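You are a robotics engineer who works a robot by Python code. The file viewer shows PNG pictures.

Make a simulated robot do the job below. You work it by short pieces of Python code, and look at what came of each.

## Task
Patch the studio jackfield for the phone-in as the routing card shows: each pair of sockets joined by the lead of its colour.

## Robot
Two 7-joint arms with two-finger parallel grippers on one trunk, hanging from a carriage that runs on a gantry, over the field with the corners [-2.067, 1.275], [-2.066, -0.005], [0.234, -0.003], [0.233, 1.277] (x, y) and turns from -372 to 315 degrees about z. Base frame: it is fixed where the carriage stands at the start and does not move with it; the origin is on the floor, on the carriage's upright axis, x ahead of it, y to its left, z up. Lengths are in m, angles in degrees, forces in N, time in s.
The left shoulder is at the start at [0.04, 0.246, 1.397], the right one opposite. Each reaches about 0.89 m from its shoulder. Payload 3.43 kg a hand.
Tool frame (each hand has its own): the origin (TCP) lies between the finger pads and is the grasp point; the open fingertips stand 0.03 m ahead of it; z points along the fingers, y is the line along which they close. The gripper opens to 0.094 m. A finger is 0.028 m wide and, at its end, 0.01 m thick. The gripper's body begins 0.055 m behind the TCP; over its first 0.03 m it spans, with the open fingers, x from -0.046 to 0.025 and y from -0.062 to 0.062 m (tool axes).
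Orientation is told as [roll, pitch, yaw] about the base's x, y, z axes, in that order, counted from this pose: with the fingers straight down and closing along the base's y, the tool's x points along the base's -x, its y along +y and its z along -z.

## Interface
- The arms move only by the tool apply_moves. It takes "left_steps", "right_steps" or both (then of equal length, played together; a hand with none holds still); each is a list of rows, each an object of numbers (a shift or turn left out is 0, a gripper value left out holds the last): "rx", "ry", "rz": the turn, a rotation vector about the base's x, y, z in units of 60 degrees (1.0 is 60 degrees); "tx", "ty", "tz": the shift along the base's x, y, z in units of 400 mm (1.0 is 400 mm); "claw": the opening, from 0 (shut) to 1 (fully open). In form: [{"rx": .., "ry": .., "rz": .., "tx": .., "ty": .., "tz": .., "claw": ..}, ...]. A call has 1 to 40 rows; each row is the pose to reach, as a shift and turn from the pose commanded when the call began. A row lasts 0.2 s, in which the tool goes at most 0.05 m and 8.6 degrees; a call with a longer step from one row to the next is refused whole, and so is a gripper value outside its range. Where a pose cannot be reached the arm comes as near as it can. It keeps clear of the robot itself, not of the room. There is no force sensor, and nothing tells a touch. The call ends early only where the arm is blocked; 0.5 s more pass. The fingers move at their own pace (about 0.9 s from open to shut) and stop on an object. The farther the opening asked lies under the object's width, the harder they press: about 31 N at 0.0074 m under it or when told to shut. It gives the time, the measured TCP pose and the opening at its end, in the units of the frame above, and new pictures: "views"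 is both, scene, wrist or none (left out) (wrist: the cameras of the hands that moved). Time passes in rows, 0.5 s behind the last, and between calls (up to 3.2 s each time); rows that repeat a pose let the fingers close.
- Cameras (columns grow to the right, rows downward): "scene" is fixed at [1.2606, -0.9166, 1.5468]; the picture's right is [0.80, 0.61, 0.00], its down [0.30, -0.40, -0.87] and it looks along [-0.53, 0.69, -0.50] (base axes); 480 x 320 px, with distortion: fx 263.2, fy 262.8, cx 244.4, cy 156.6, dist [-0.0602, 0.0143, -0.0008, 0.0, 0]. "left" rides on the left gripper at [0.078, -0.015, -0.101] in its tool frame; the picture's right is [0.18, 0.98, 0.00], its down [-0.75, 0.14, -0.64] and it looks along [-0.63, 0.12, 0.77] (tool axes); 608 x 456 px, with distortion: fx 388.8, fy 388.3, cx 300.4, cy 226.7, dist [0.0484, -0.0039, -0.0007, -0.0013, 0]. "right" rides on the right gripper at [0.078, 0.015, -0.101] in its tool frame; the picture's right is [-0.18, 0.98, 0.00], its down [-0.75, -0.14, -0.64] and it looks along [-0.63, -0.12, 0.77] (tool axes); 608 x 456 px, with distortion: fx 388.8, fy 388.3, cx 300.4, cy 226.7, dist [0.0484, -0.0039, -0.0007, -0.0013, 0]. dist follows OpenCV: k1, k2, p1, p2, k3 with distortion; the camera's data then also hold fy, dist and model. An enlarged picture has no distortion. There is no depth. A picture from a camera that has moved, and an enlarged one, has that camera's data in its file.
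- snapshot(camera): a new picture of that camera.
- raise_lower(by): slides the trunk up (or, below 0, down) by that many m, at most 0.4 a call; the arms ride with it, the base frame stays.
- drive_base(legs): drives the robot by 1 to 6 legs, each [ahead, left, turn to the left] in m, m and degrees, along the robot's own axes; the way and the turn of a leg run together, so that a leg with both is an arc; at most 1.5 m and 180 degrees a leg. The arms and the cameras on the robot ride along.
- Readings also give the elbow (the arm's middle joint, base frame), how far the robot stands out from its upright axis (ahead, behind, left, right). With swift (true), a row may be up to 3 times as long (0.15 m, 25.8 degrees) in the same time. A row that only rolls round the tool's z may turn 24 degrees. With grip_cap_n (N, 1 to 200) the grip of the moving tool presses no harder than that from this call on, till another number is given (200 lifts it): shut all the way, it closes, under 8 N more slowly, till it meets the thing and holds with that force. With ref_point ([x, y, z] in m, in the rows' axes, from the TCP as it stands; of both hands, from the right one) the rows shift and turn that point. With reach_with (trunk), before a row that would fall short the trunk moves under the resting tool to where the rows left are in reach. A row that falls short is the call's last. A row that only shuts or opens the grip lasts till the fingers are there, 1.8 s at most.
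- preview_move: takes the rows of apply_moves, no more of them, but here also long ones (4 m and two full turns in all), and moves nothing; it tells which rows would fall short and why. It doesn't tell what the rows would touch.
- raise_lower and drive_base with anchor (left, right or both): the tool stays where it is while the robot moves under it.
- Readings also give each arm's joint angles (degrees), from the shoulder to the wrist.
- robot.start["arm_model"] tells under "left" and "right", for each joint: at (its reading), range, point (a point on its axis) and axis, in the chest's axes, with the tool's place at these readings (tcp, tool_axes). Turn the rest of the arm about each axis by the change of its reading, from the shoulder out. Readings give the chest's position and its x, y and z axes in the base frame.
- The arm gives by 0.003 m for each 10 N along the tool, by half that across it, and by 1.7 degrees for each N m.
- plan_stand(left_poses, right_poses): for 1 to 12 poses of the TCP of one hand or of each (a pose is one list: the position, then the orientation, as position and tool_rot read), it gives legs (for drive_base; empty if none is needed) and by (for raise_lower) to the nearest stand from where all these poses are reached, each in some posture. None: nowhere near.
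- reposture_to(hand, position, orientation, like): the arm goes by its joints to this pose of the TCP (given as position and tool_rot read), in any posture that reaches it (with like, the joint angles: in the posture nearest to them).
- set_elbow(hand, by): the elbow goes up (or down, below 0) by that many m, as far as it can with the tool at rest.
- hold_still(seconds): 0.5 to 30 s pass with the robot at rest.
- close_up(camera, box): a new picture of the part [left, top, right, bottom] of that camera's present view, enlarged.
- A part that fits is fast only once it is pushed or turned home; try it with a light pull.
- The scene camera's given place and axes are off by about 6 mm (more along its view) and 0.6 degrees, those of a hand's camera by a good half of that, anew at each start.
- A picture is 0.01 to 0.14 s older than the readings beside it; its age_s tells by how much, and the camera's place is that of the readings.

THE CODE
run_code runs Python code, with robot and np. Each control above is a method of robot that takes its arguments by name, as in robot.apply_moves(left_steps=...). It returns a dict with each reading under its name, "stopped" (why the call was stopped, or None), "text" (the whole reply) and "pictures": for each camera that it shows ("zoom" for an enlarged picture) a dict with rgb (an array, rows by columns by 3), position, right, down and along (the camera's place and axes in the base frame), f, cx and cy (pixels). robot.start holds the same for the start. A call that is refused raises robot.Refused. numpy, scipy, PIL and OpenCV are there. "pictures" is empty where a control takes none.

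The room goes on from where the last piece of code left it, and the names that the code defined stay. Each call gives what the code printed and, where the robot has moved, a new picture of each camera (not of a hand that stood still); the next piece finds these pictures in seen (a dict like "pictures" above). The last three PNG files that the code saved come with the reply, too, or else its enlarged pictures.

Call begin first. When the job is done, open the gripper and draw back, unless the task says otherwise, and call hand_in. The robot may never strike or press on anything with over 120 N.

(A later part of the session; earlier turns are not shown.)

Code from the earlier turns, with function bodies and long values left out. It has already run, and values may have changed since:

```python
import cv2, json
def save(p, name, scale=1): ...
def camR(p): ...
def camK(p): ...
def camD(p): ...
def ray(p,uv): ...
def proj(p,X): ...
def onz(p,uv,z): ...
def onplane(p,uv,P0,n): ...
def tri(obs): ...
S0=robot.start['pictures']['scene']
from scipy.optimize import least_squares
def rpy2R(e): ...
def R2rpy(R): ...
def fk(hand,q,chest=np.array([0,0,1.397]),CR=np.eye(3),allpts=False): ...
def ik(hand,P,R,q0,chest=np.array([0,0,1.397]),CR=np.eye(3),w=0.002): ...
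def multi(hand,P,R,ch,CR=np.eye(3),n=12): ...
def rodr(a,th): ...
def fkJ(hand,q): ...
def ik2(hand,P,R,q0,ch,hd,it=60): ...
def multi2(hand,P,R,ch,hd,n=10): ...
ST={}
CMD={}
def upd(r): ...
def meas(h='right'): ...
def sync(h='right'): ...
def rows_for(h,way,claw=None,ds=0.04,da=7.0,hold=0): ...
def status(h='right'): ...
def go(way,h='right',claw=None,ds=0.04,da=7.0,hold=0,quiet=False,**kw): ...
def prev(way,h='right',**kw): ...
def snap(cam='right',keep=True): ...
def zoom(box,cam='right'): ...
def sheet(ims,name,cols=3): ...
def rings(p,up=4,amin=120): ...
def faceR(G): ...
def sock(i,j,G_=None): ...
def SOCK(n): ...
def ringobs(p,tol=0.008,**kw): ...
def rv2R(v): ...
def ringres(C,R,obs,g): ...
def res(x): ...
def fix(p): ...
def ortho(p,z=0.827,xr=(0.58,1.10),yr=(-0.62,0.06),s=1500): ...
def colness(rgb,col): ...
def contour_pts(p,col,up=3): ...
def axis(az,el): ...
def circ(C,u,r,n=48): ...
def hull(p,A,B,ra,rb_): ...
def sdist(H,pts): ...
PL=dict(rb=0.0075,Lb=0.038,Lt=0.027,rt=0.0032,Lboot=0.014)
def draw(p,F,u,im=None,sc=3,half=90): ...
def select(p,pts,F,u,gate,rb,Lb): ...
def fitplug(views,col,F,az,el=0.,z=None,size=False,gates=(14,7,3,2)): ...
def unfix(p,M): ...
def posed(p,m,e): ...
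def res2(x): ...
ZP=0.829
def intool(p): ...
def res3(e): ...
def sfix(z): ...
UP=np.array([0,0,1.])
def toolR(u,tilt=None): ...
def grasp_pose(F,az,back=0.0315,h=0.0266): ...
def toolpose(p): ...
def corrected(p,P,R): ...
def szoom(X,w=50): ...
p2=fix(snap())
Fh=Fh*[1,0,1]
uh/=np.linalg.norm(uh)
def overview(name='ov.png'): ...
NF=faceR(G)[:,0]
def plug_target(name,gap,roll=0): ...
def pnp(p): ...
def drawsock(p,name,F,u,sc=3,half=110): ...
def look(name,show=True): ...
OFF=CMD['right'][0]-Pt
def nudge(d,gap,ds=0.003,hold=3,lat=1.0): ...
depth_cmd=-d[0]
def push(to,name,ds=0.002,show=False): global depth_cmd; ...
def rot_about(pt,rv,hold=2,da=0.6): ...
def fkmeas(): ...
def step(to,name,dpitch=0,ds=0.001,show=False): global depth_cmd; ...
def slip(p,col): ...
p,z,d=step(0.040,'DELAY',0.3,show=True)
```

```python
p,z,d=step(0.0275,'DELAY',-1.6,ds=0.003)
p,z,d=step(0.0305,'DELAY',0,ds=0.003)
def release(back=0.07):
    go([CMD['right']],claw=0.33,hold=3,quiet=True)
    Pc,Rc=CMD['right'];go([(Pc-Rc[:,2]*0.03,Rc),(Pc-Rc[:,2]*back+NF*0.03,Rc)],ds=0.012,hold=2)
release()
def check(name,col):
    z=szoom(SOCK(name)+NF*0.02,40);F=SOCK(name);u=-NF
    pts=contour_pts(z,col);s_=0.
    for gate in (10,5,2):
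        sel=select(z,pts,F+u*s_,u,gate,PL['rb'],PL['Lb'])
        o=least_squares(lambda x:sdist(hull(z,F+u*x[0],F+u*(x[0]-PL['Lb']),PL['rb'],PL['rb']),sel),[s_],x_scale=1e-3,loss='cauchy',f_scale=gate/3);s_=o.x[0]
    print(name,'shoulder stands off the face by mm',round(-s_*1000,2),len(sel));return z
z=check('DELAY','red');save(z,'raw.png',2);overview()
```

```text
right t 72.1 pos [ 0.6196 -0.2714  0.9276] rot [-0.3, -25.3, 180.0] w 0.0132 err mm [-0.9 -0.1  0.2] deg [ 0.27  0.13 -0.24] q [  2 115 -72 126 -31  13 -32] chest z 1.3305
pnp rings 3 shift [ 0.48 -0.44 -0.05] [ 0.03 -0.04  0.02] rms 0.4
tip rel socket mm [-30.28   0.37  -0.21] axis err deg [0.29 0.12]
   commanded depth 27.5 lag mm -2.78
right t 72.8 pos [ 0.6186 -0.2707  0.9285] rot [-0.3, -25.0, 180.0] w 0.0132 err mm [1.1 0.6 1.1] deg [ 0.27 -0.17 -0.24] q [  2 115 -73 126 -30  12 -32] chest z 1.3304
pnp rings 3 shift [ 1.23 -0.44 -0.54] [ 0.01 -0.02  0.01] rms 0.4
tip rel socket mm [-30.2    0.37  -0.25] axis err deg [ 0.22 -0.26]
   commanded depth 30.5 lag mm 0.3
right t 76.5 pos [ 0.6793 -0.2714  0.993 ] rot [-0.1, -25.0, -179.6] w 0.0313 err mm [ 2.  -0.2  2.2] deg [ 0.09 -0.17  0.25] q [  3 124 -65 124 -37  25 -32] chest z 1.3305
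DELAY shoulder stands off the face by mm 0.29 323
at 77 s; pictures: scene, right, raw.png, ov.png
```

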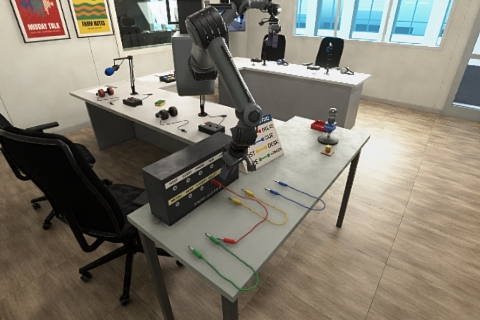

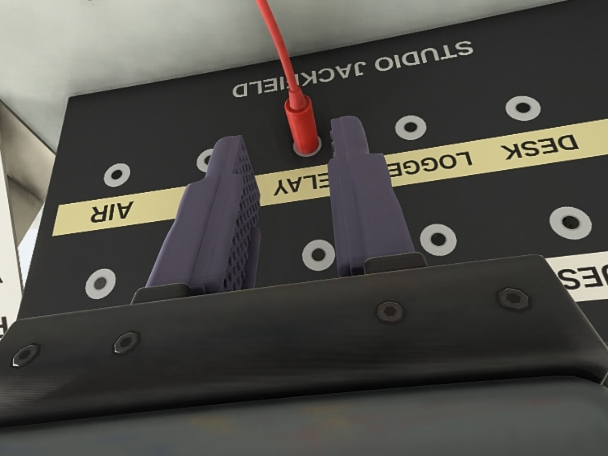

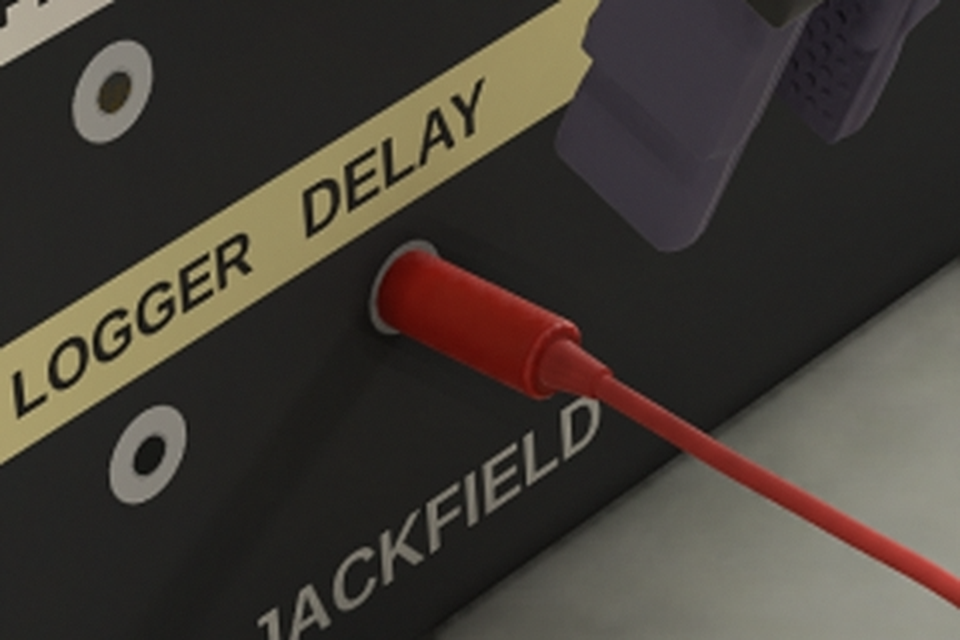

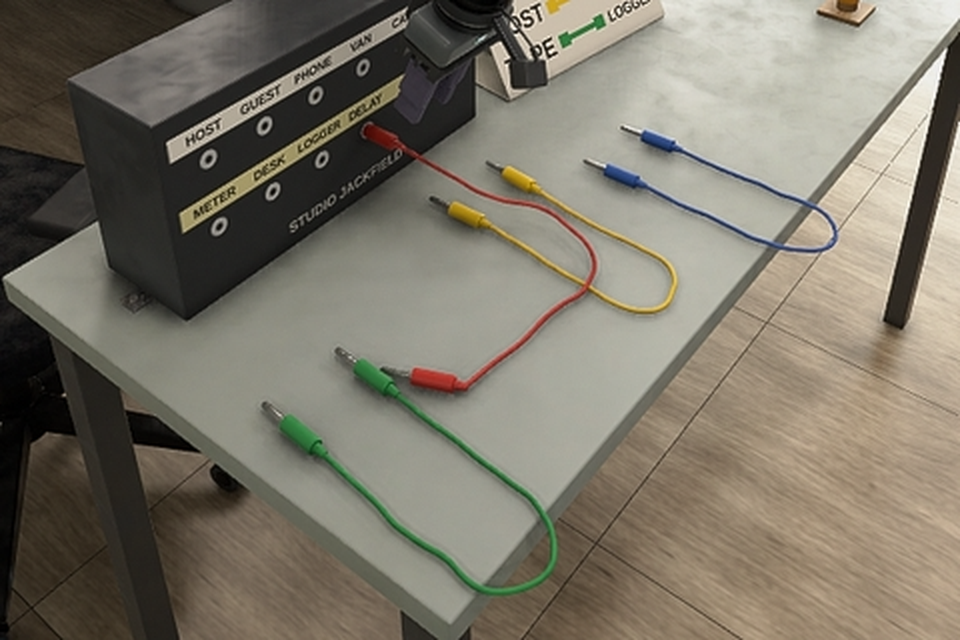

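```python
def survey(pts,name='o.png',s=1500,xr=(0.58,1.02),yr=(-0.62,0.04)):
    ims=[];vs=[]
    for xy in pts:
        go([((xy[0],xy[1],1.06),(0,5,180))],claw=1.0,hold=3,quiet=True);v=fix(snap());vs.append(v);ims.append(ortho(v,z=0.826,s=s,xr=xr,yr=yr))
    ims.append(ortho(sfix(zoom([165,165,335,305],'scene')),z=0.826,s=s,xr=xr,yr=yr))
    sheet(ims,name,2);return vs
vs=survey([(0.80,-0.26),(0.82,-0.42)],s=1400)
```

```text
at 80 s; pictures: scene, right, o.png
```

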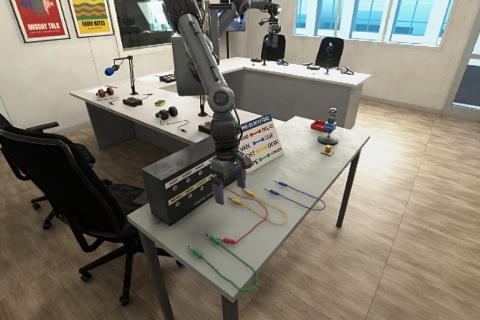

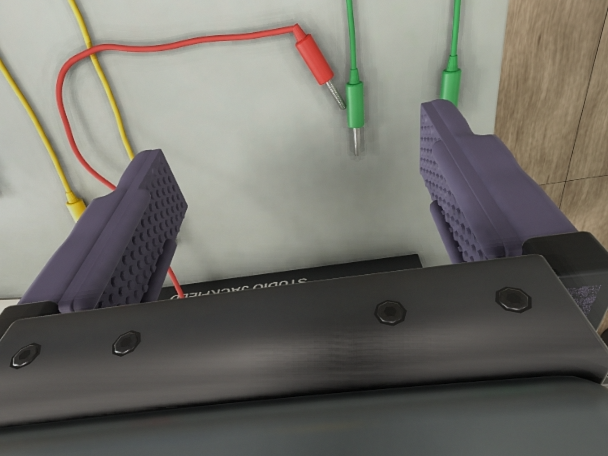

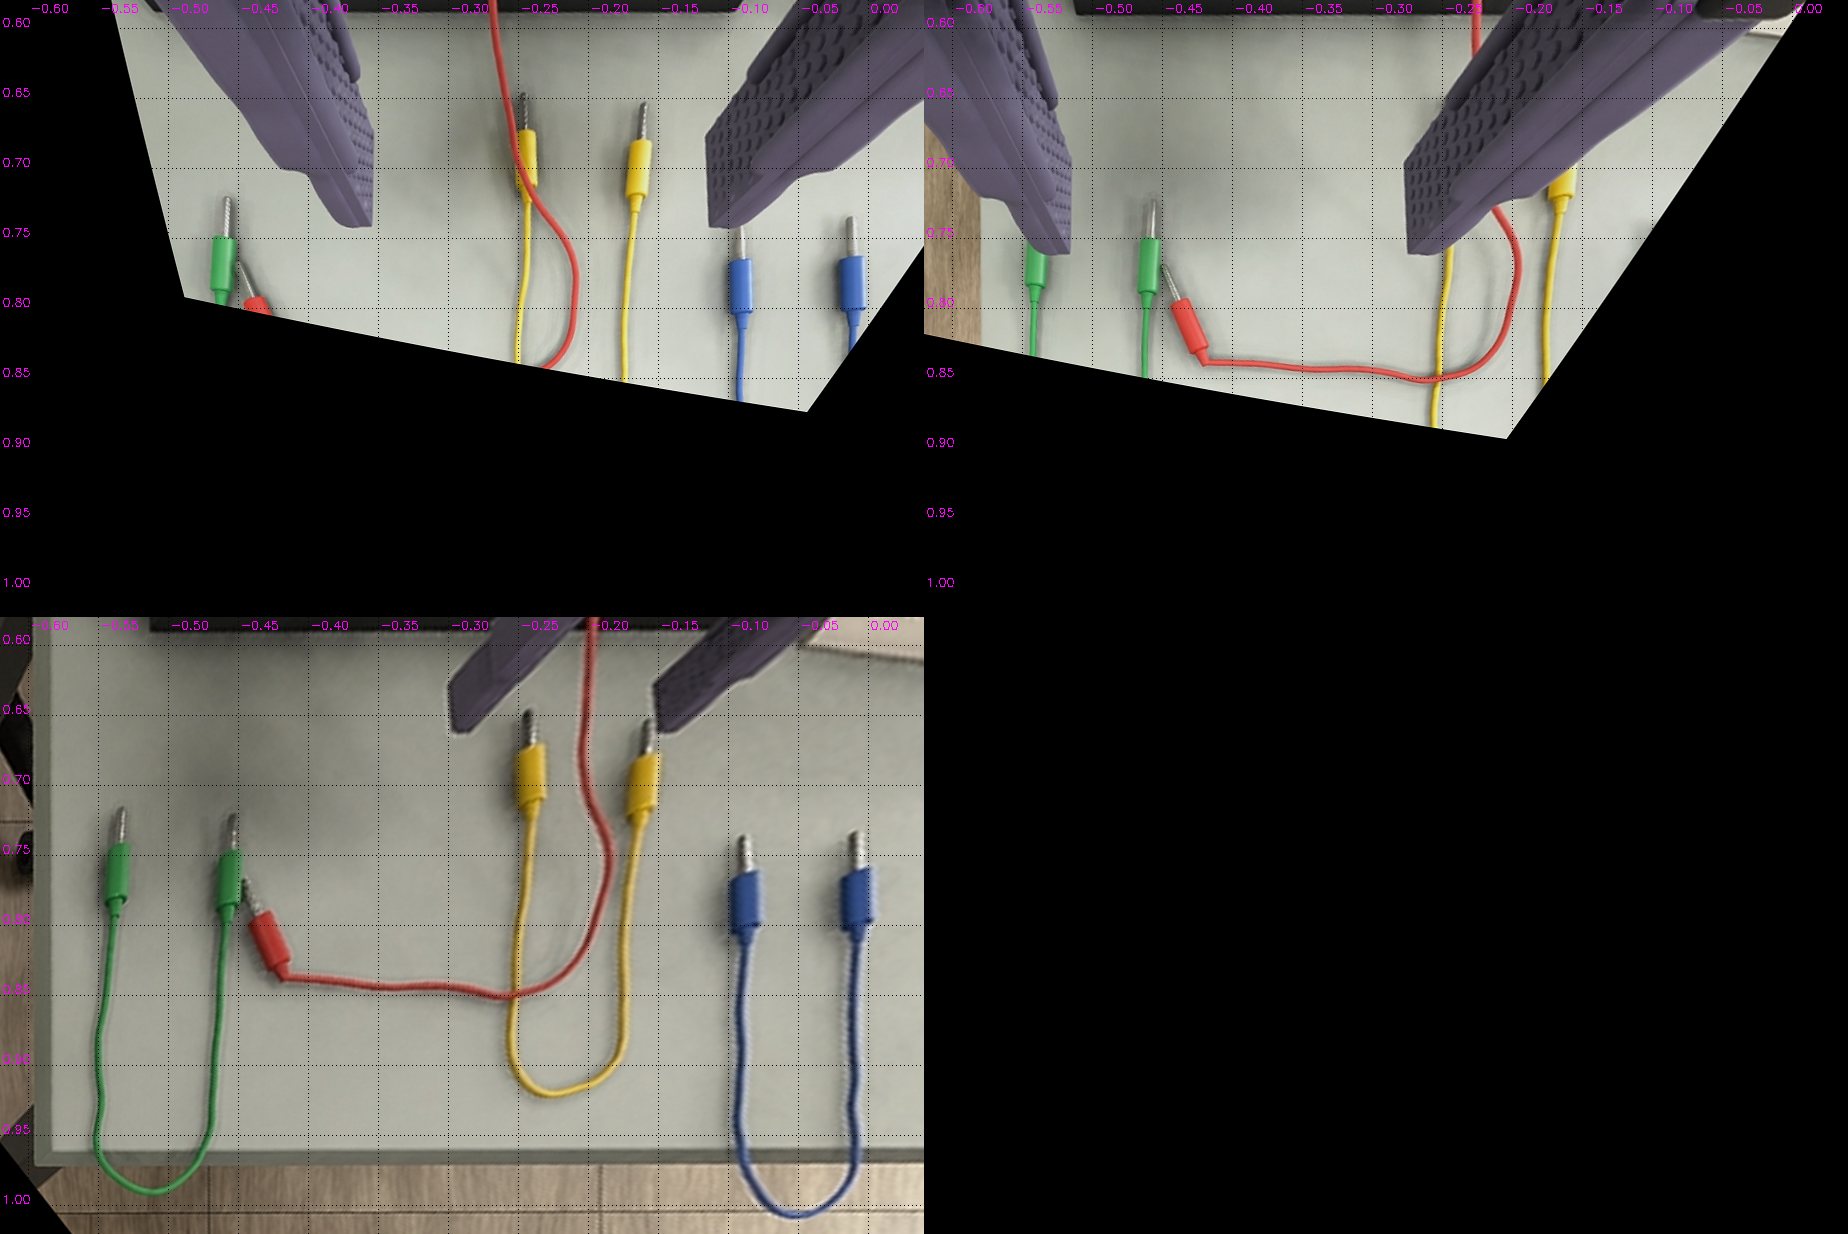

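```python
def locate(v,col,xy,azd,gates=(14,7,3,2)):
    y,e,cnt=fitplug([v],col,[xy[0],xy[1],ZP],np.radians(azd),z=ZP,gates=gates);print('plug',col,y[:2],'az',np.degrees(y[3]).round(1),'rms',round(e,2),cnt);return y
def hover(col,y,claw=0.33,up=0.03,via=None):
    P,R=grasp_pose(y[:3],y[3]);Pc,Rc=CMD['right']
    way=list(via or [])+[(np.r_[(P+OFF)[:2],max(P[2]+0.12,min(Pc[2],1.0))],R),(P+OFF+UP*up,R)]
    go(way,claw=claw,ds=0.03,hold=3)
    p=fix(snap());y2=locate(p,col,y[:2],np.degrees(y[3]))
    z=szoom(y2[:3]+UP*0.02,60)
    sheet([draw(p,y2[:3],axis(y2[3],0),half=140),draw(z,y2[:3],axis(y2[3],0),sc=3,half=140)],'fit.png',2)
    return p,y2
OFF=np.array([-0.0015,-0.001,-0.0005])
y=locate(vs[1],'red',(0.797,-0.437),207)
p,y=hover('red',y,claw=0.30)
```

```text
plug red [ 0.7969 -0.438 ] az 203.6 rms 0.25 [151]
right t 82.8 pos [ 0.8283 -0.4261  0.885 ] rot [-0.1, -24.9, -156.2] w 0.0283 err mm [ 4.   0.3 -0.1] deg [ 0.12 -0.06  0.2 ] q [-46 101 -28  70 -45  35 -78] chest z 1.3305
plug red [ 0.7964 -0.4376] az 203.3 rms 0.33 [273]
at 83 s; pictures: scene, right, fit.png
```

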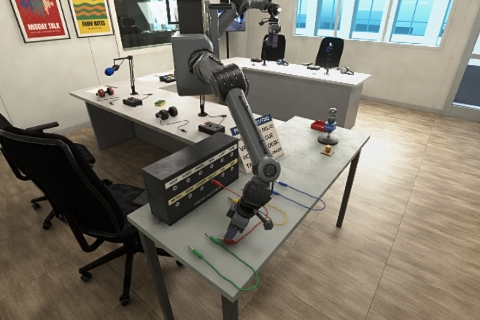

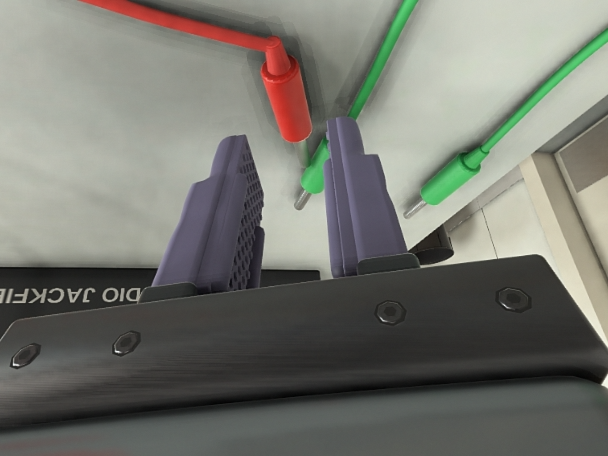

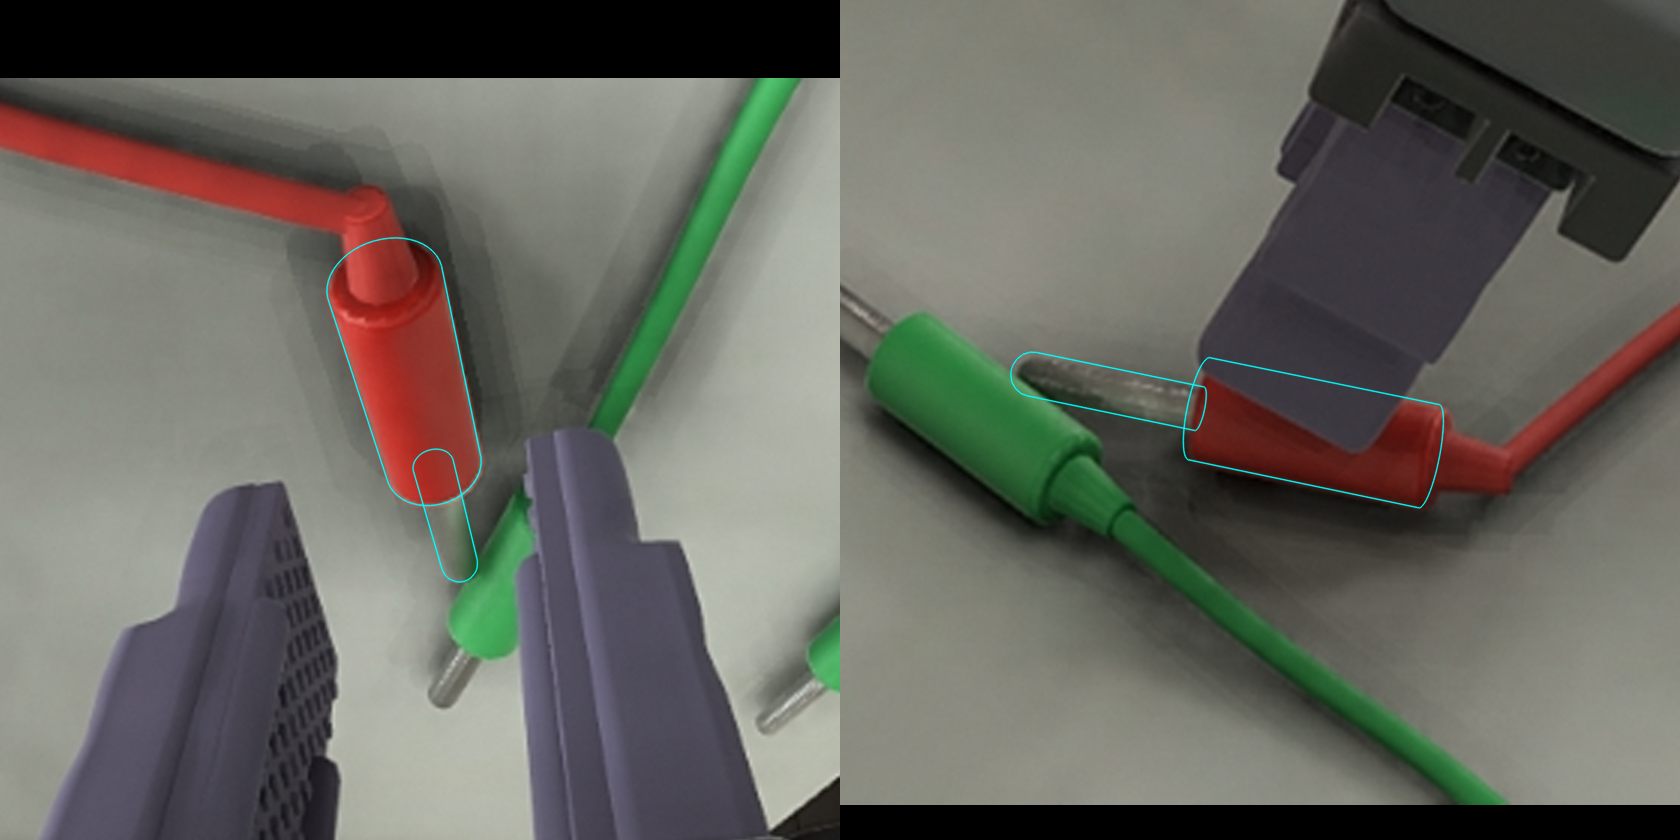

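```python
def grab(col,p,y,claw=None,dz=0.0):
    global Fh,uh,OFF
    P,R=grasp_pose(y[:3],y[3]);Pc,Rc=corrected(p,P,R)
    go([(Pc+UP*0.006,Rc)],claw=claw,ds=0.01,hold=3,quiet=True)
    p=fix(snap());y=locate(p,col,y[:2],np.degrees(y[3]),(7,3,2))
    P,R=grasp_pose(y[:3],y[3]);Pc2,Rc=corrected(p,P,Rc);Pc=(Pc+Pc2)/2
    go([(Pc+UP*(dz-0.0003),Rc)],ds=0.003,hold=3,quiet=True)
    p=fix(snap());y=locate(p,col,y[:2],np.degrees(y[3]),(7,3,2));Pt,Rt=toolpose(p)
    print('left to go mm',((grasp_pose(y[:3],y[3])[0]-Pt)*1000).round(1))
    Fh=Rt.T@(y[:3]-Pt)*[1,0,1];uh=Rt.T@axis(y[3],0)*[1,0,1];uh/=np.linalg.norm(uh);OFF=CMD['right'][0]-Pt
    go([CMD['right']],claw=0.0,hold=3)
    assert 0.011<ST['right_width']<0.016,'grip width'
    Pc,Rc=CMD['right'];go([(Pc+UP*0.03,Rc)],ds=0.01,hold=2,quiet=True)
    p=fix(snap());Pt,Rt=toolpose(p);F=Pt+Rt@Fh;u=Rt@uh;print('Fh',Fh,'uh',uh,'slip',slip(p,col),'w',ST['right_width'])
    z=szoom(F);sheet([draw(intool(p),Fh,uh,sc=4,half=90),draw(z,F,u,sc=3,half=120)],'fit.png',2)
grab('red',p,y)
```

```text
plug red [ 0.7976 -0.4372] az 202.8 rms 0.95 [260]
plug red [ 0.7982 -0.4362] az 202.7 rms 0.73 [227]
left to go mm [ 2.8  1.  -3.4]
right t 86.4 pos [ 0.8235 -0.4262  0.8582] rot [-0.4, -24.9, -156.7] w 0.0133 err mm [-0.7  0.3  3.7] deg [ 0.37  0.05 -0.13] q [-65 100 -12  68 -41  36 -75] chest z 1.3308
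Fh [-0.0132  0.      0.0393] uh [-0.9064 -0.      0.4225] slip 0.013802236133510577 w 0.0133
at 88 s; pictures: scene, right, fit.png
```

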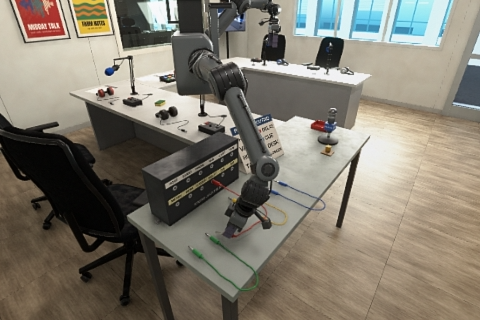

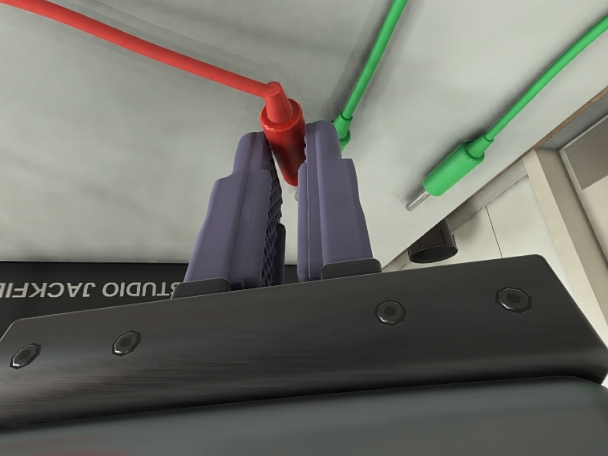

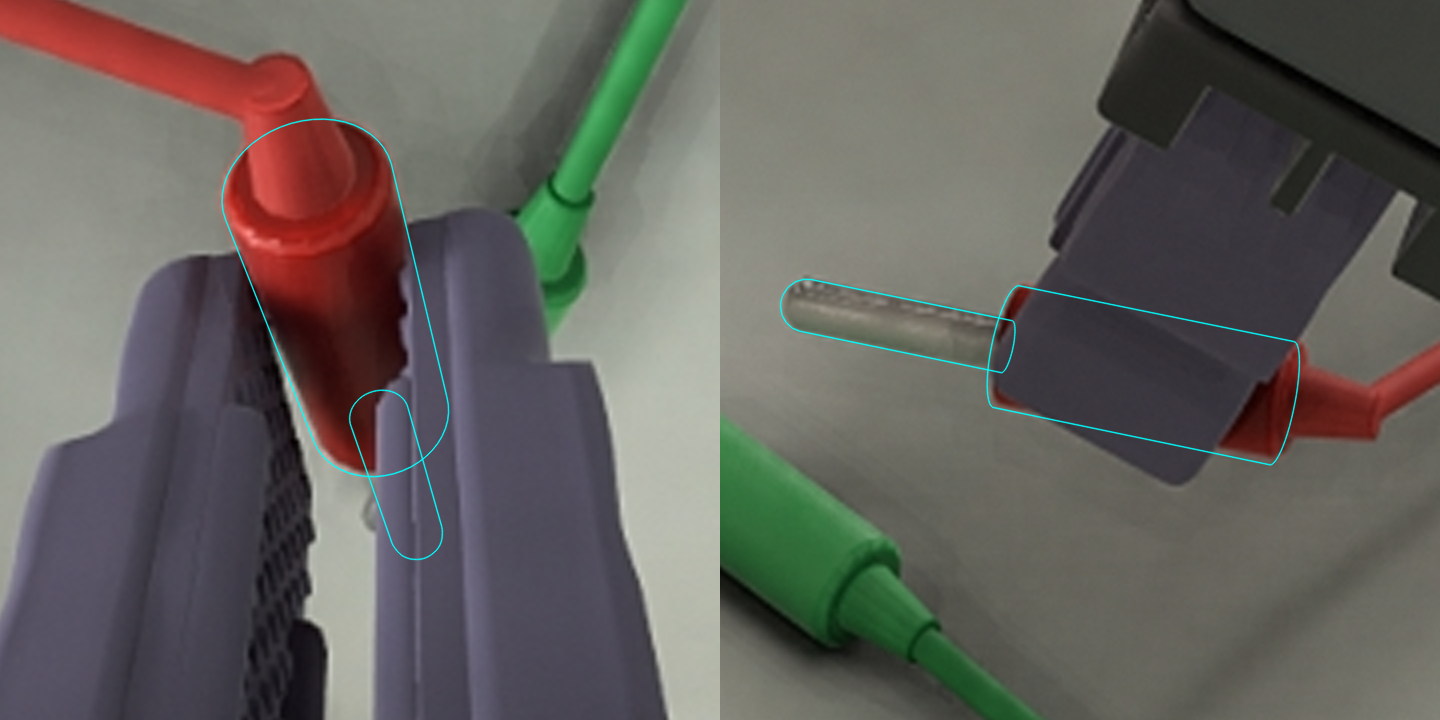

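```python
way=[((0.81,-0.43,0.98),toolR(axis(np.radians(190),0))),((0.80,-0.46,1.12),toolR(axis(np.radians(180),0)))]
prev(way)
go(way,ds=0.02,hold=3)
overview()
```

```text
7 every row is in reach
right t 90.8 pos [ 0.7993 -0.458   1.1254] rot [0.1, -25.0, 179.8] w 0.0133 err mm [-0.7  2.   5.4] deg [-0.09  0.   -0.16] q [ -7 130 -74  86 -38  60 -61] chest z 1.3337
at 91 s; pictures: scene, right, ov.png
```

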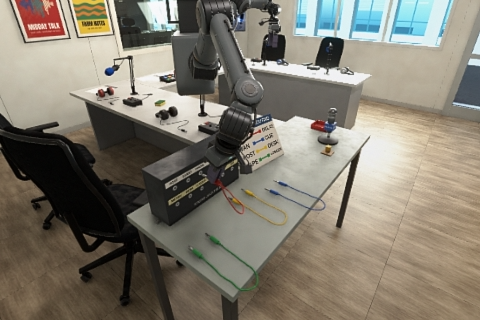

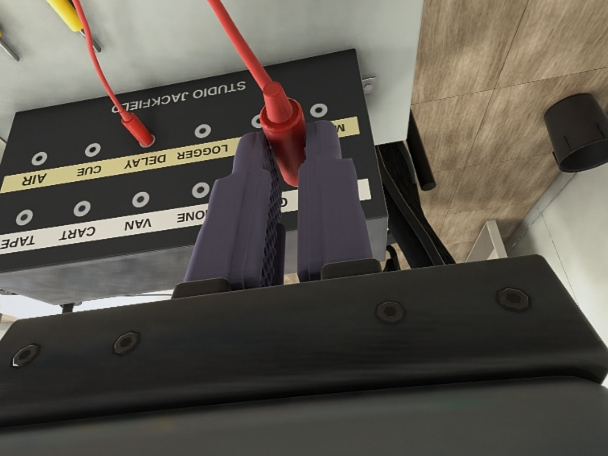

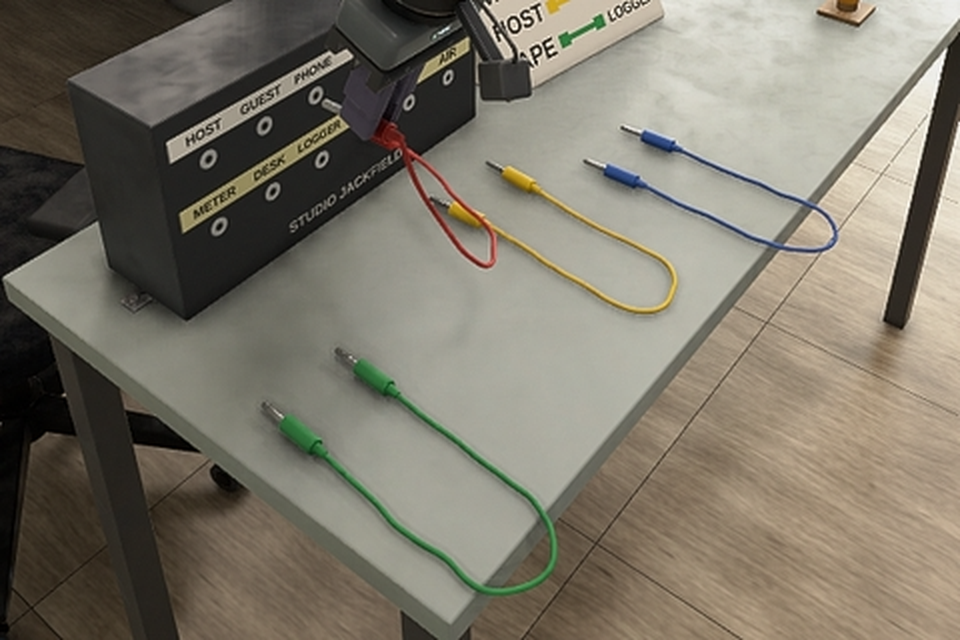

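```python
R=toolR(axis(np.radians(180),0))
way=[((0.81,-0.46,1.02),R),((0.81,-0.44,0.94),R),((0.80,-0.39,0.89),R)]
prev(way)
go(way,ds=0.015,hold=3)
overview()
```

```text
8 every row is in reach
right t 95.1 pos [ 0.7994 -0.3892  0.8933] rot [0.1, -25.0, 179.8] w 0.0133 err mm [-0.6  0.8  3.3] deg [-0.09  0.   -0.16] q [-17 101 -52  78 -43  39 -54] chest z 1.3337
at 95 s; pictures: scene, right, ov.png
```

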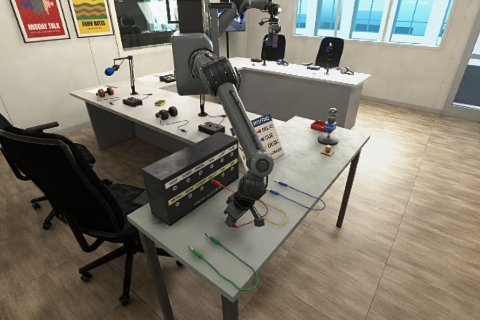

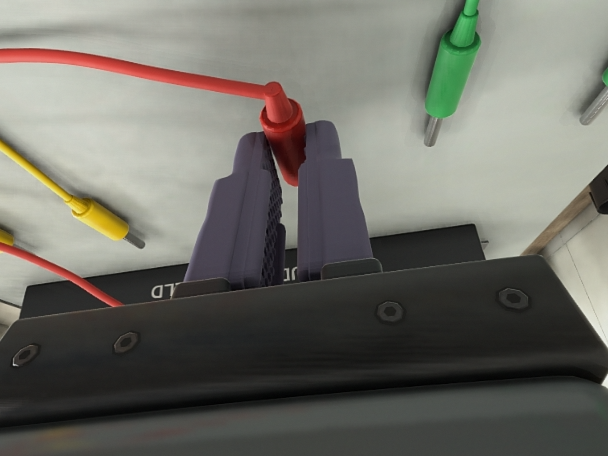

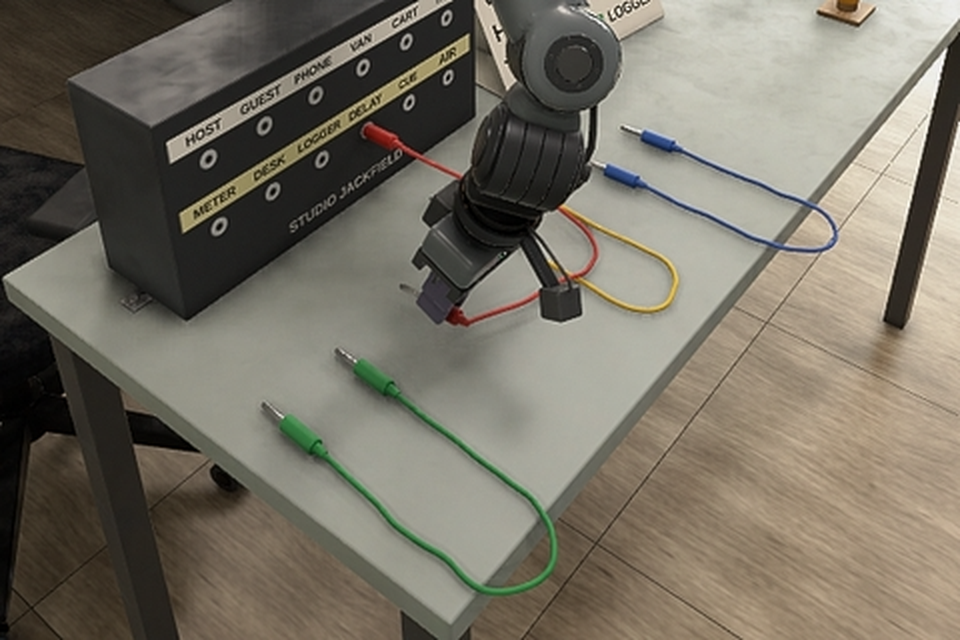

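```python
p=fix(snap());Pt,Rt=toolpose(p);OFF=CMD['right'][0]-Pt;print(OFF)
R=toolR(axis(np.radians(180),0));Ft=np.array([0.685,-0.405,ZP])
go([(Ft+UP*0.035-R@Fh+OFF,R),(Ft+UP*0.008-R@Fh+OFF,R)],ds=0.012,hold=3)
overview()
```

```text
[ 0.0007 -0.0002 -0.0035]
right t 98.2 pos [ 0.7135 -0.4049  0.8656] rot [0.1, -25.0, 179.8] w 0.0133 err mm [-0.8  0.3  2.1] deg [-0.09  0.   -0.16] q [-12 104 -72  91 -24  30 -46] chest z 1.3337
at 98 s; pictures: scene, right, ov.png
```

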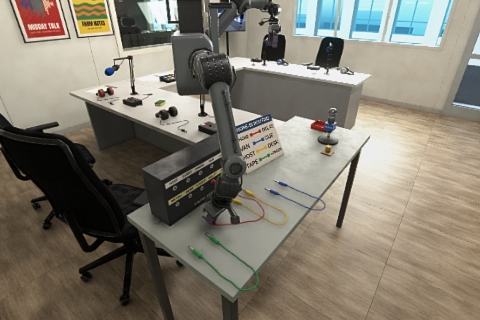

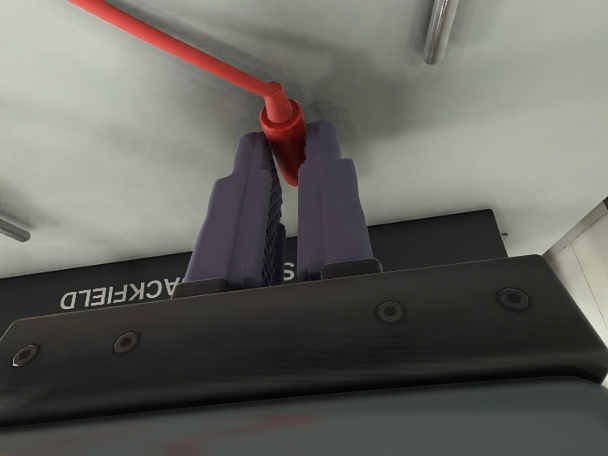

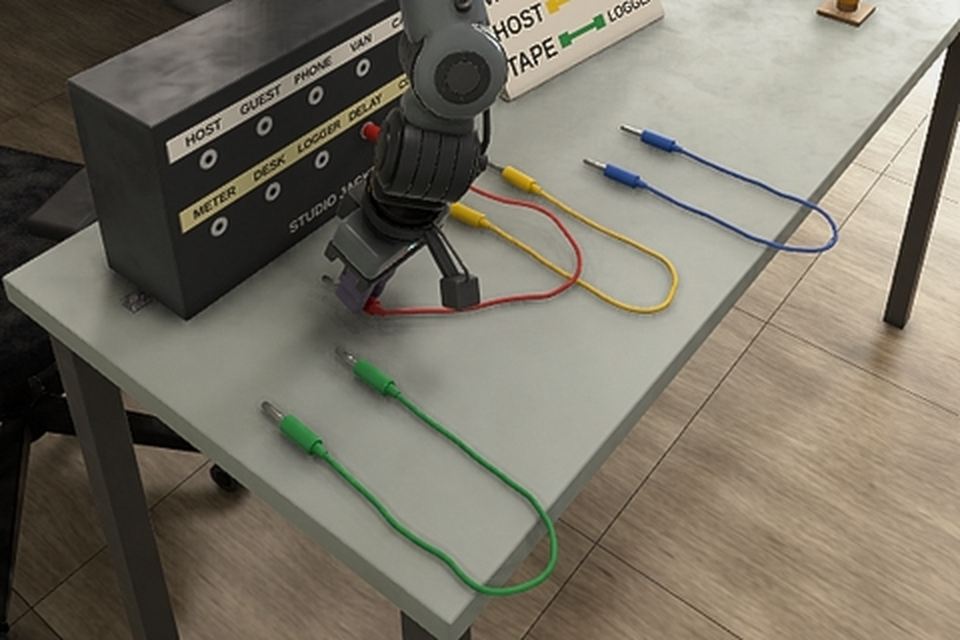

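```python
p=fix(snap());Pt,Rt=toolpose(p);F=Pt+Rt@Fh;print(F)
Pc,Rc=CMD['right'];go([(Pc+UP*(ZP-F[2]-0.0003),Rc)],ds=0.003,hold=2)
go([CMD['right']],claw=0.33,hold=5)
p=fix(snap());y=locate(p,'red',F[:2],180)
Pc,Rc=CMD['right'];go([(Pc+UP*0.05,Rc),(Pc+[0.03,0,0.11],Rc)],ds=0.015,hold=3)
p=fix(snap());overview()
```

```text
[ 0.6854 -0.404   0.8375]
right t 99.2 pos [ 0.7141 -0.4048  0.8583] rot [0.1, -25.0, 179.8] w 0.0133 err mm [-0.2  0.4  3.6] deg [-0.09  0.   -0.16] q [-12 102 -71  90 -25  30 -46] chest z 1.3337
right t 101.4 pos [ 0.714  -0.4048  0.8583] rot [0.1, -25.0, 179.8] w 0.0312 err mm [-0.3  0.4  3.6] deg [-0.09  0.   -0.16] q [-12 102 -71  90 -25  30 -46] chest z 1.3337
plug red [ 0.6875 -0.4052] az 179.4 rms 0.88 [227]
right t 103.9 pos [ 0.7432 -0.4055  0.9699] rot [0.1, -25.0, 179.8] w 0.0312 err mm [-1.1 -0.3  5.2] deg [-0.09  0.   -0.16] q [-10 118 -73  98 -24  39 -45] chest z 1.3337
at 104 s; pictures: scene, right, ov.png
```

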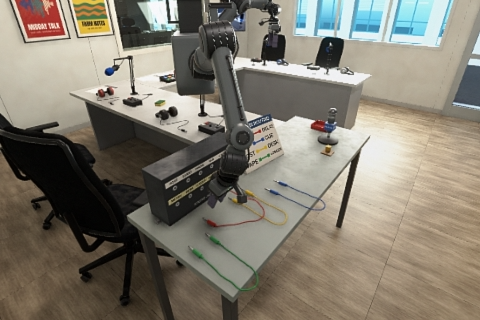

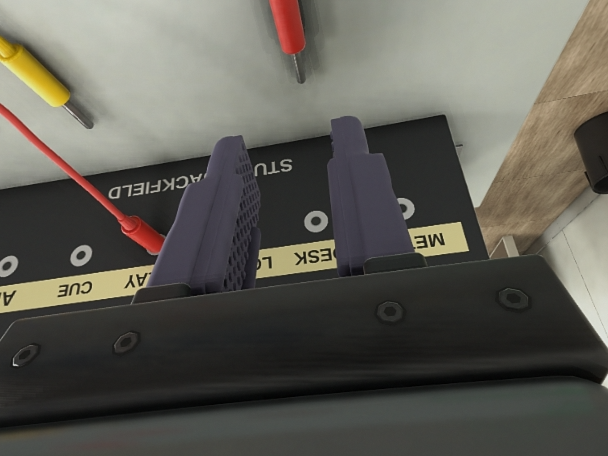

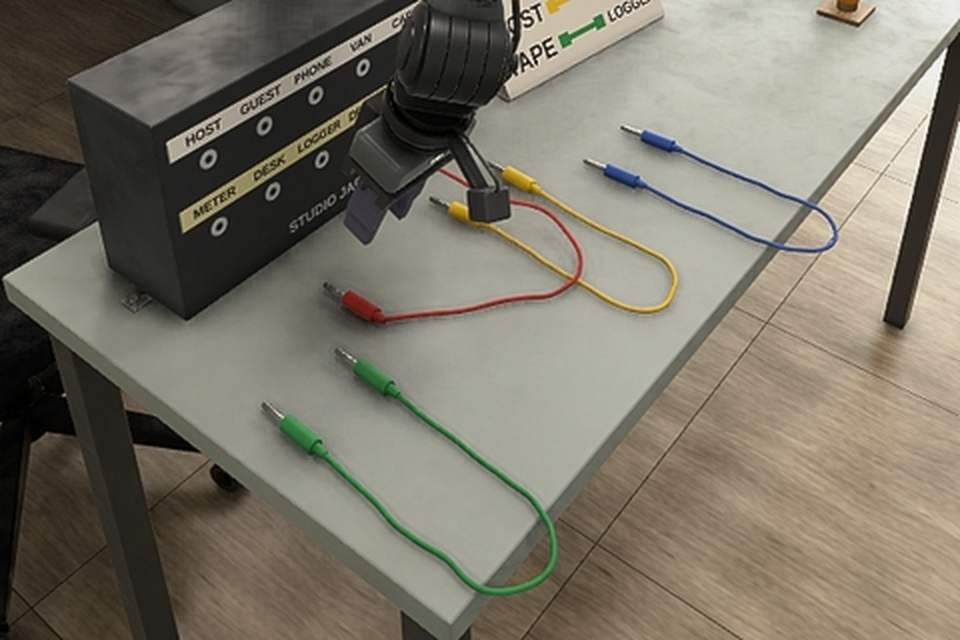

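```python
Sf=sfix(S0)
for zz in (0.72,0.76,0.8): print('mic base',onz(Sf,(202,114),zz),'unit',onz(Sf,(212,130),zz))
z=sfix(zoom([150,10,300,150],'scene'));im=z['rgb'].copy()
for h in np.arange(0.9,1.45,0.1):
    uv=proj(z,[[0.233,0,h]])[0];cv2.circle(im,tuple(uv.astype(int)),2,(255,0,255),-1);cv2.putText(im,'%.1f'%h,tuple(uv.astype(int)+[4,3]),0,0.35,(255,0,255),1)
save(im,'raw.png',2.5)
```

```text
mic base [-0.4038  0.6076  0.72  ] unit [-0.0861  0.4074  0.72  ]
mic base [-0.323   0.5337  0.76  ] unit [-0.0207  0.3432  0.76  ]
mic base [-0.2422  0.4598  0.8   ] unit [0.0447 0.279  0.8   ]
at 104 s; pictures: raw.png
```

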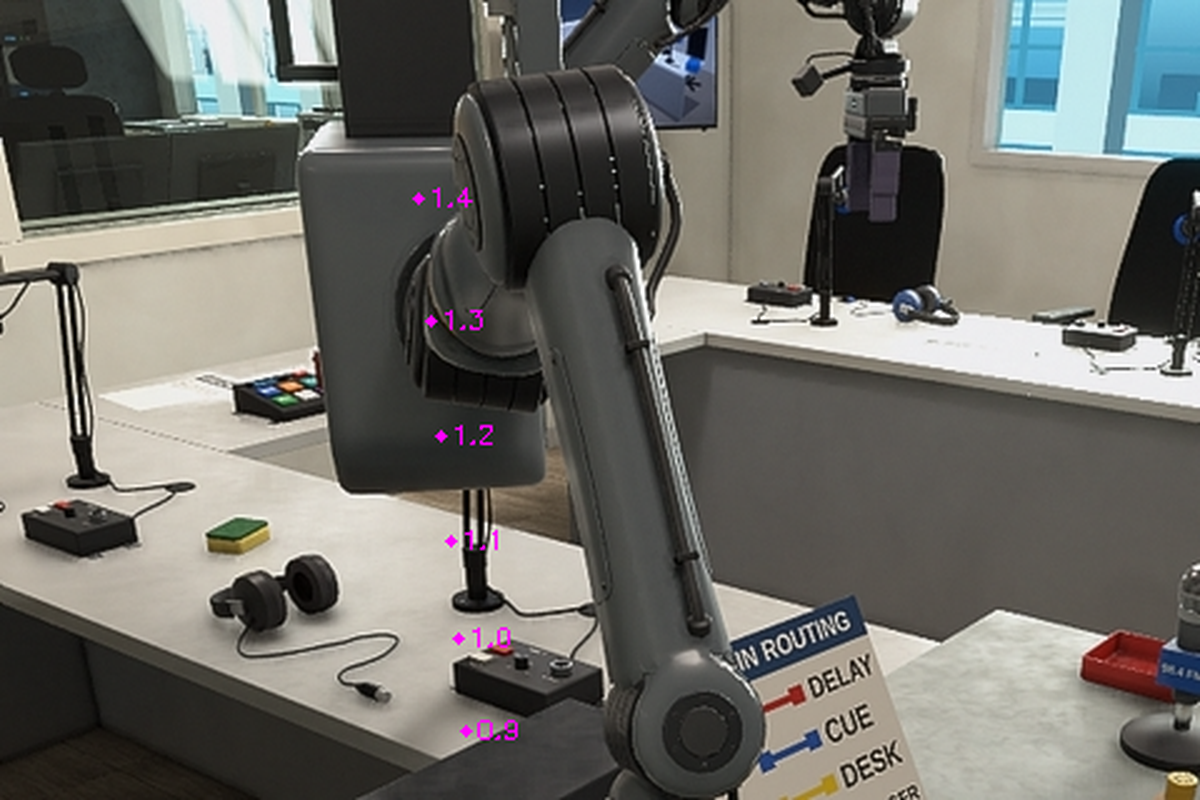

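```python
r=upd(robot.raise_lower(by=-0.06,anchor='right'));print(r['stopped'],ST['chest position'],ST['right_joint angles'],ST['right_position'],ST['right_tool_rot'],ST['left_position'])
sync('right');CMD['right']=(CMD['right'][0],toolR(axis(np.radians(180),0)));OFF=np.zeros(3)
z=szoom([0.77,-0.46,ZP]);y=locate(z,'green',(0.754,-0.458),177)
P,R=grasp_pose(y[:3],y[3]);prev([(P+UP*0.12,R),(P,R)])
p,y=hover('green',y)
```

```text
None [0.2336, -0.0004, 1.2754] [-6.7, 126.9, -74.8, 102.3, -25.7, 43.4, -46.3] [0.7432, -0.4054, 0.9696] [0.1, -25.0, 179.8] [0.2613, 0.6788, 1.2977]
plug green [ 0.754 -0.458] az 176.2 rms 0.45 [287]
5 every row is in reach
right t 107.4 pos [ 0.7856 -0.46    0.8839] rot [0.0, -24.9, 175.9] w 0.0312 err mm [ 0.2  0.  -1.7] deg [-0.01 -0.1  -0.3 ] q [-14 108 -71  78 -26  49 -48] chest z 1.2754
plug green [ 0.7532 -0.4583] az 176.1 rms 0.34 [275]
at 107 s; pictures: scene, right, left, fit.png
```

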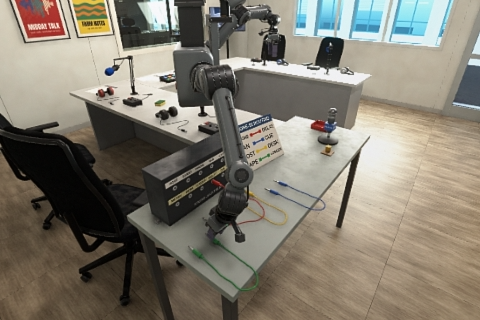

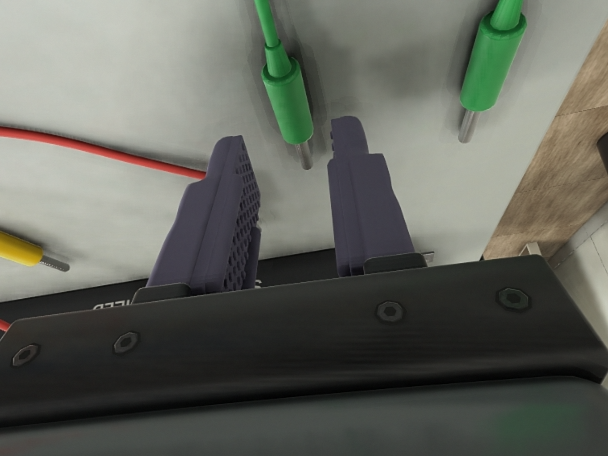

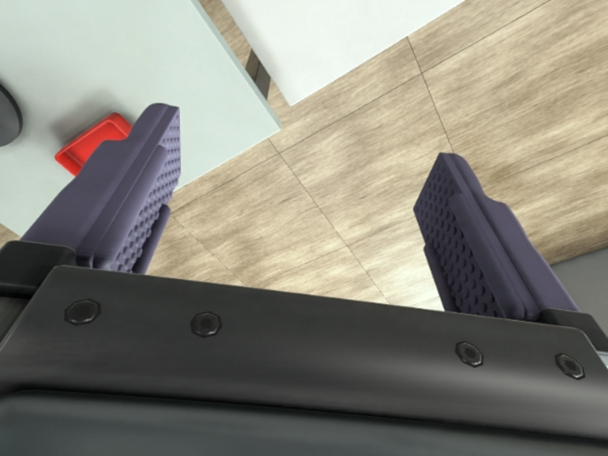

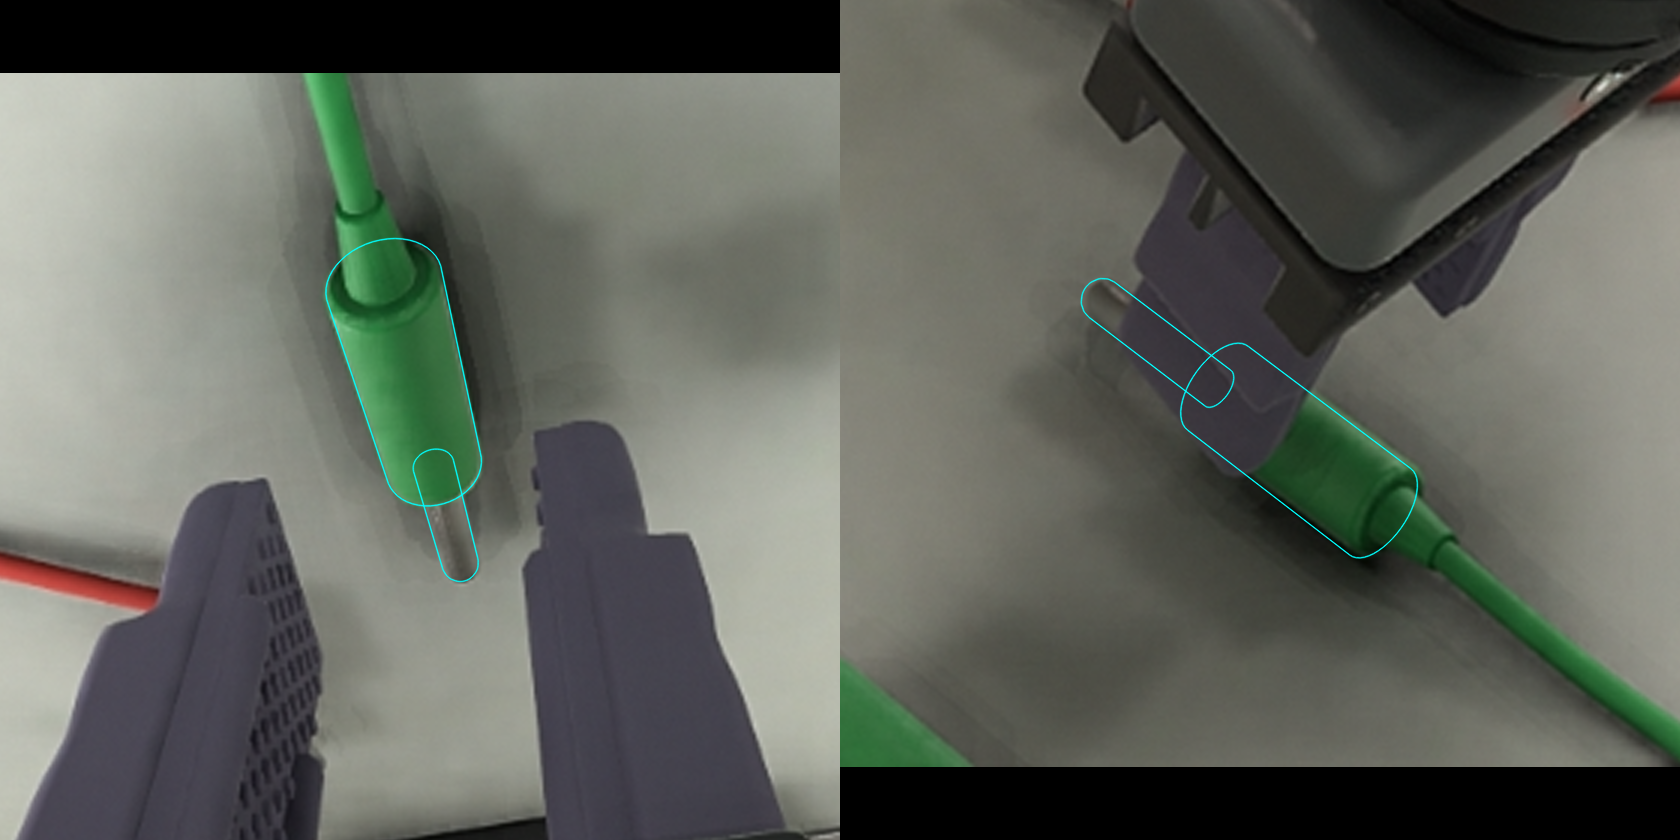

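```python
grab('green',p,y)
```

```text
plug green [ 0.7539 -0.4575] az 175.7 rms 0.85 [272]
plug green [ 0.7545 -0.4581] az 175.7 rms 1.03 [224]
left to go mm [ 1.  -0.8  0.4]
right t 111.5 pos [ 0.7858 -0.4604  0.8561] rot [0.0, -24.9, 175.9] w 0.0136 err mm [ 1.6 -0.1 -0.3] deg [-0.01 -0.1  -0.17] q [-16 104 -68  74 -28  48 -49] chest z 1.2754
Fh [-0.0166  0.      0.0365] uh [-0.9077 -0.      0.4195] slip 1.1608202644449244 w 0.0136
at 113 s; pictures: scene, right, fit.png
```

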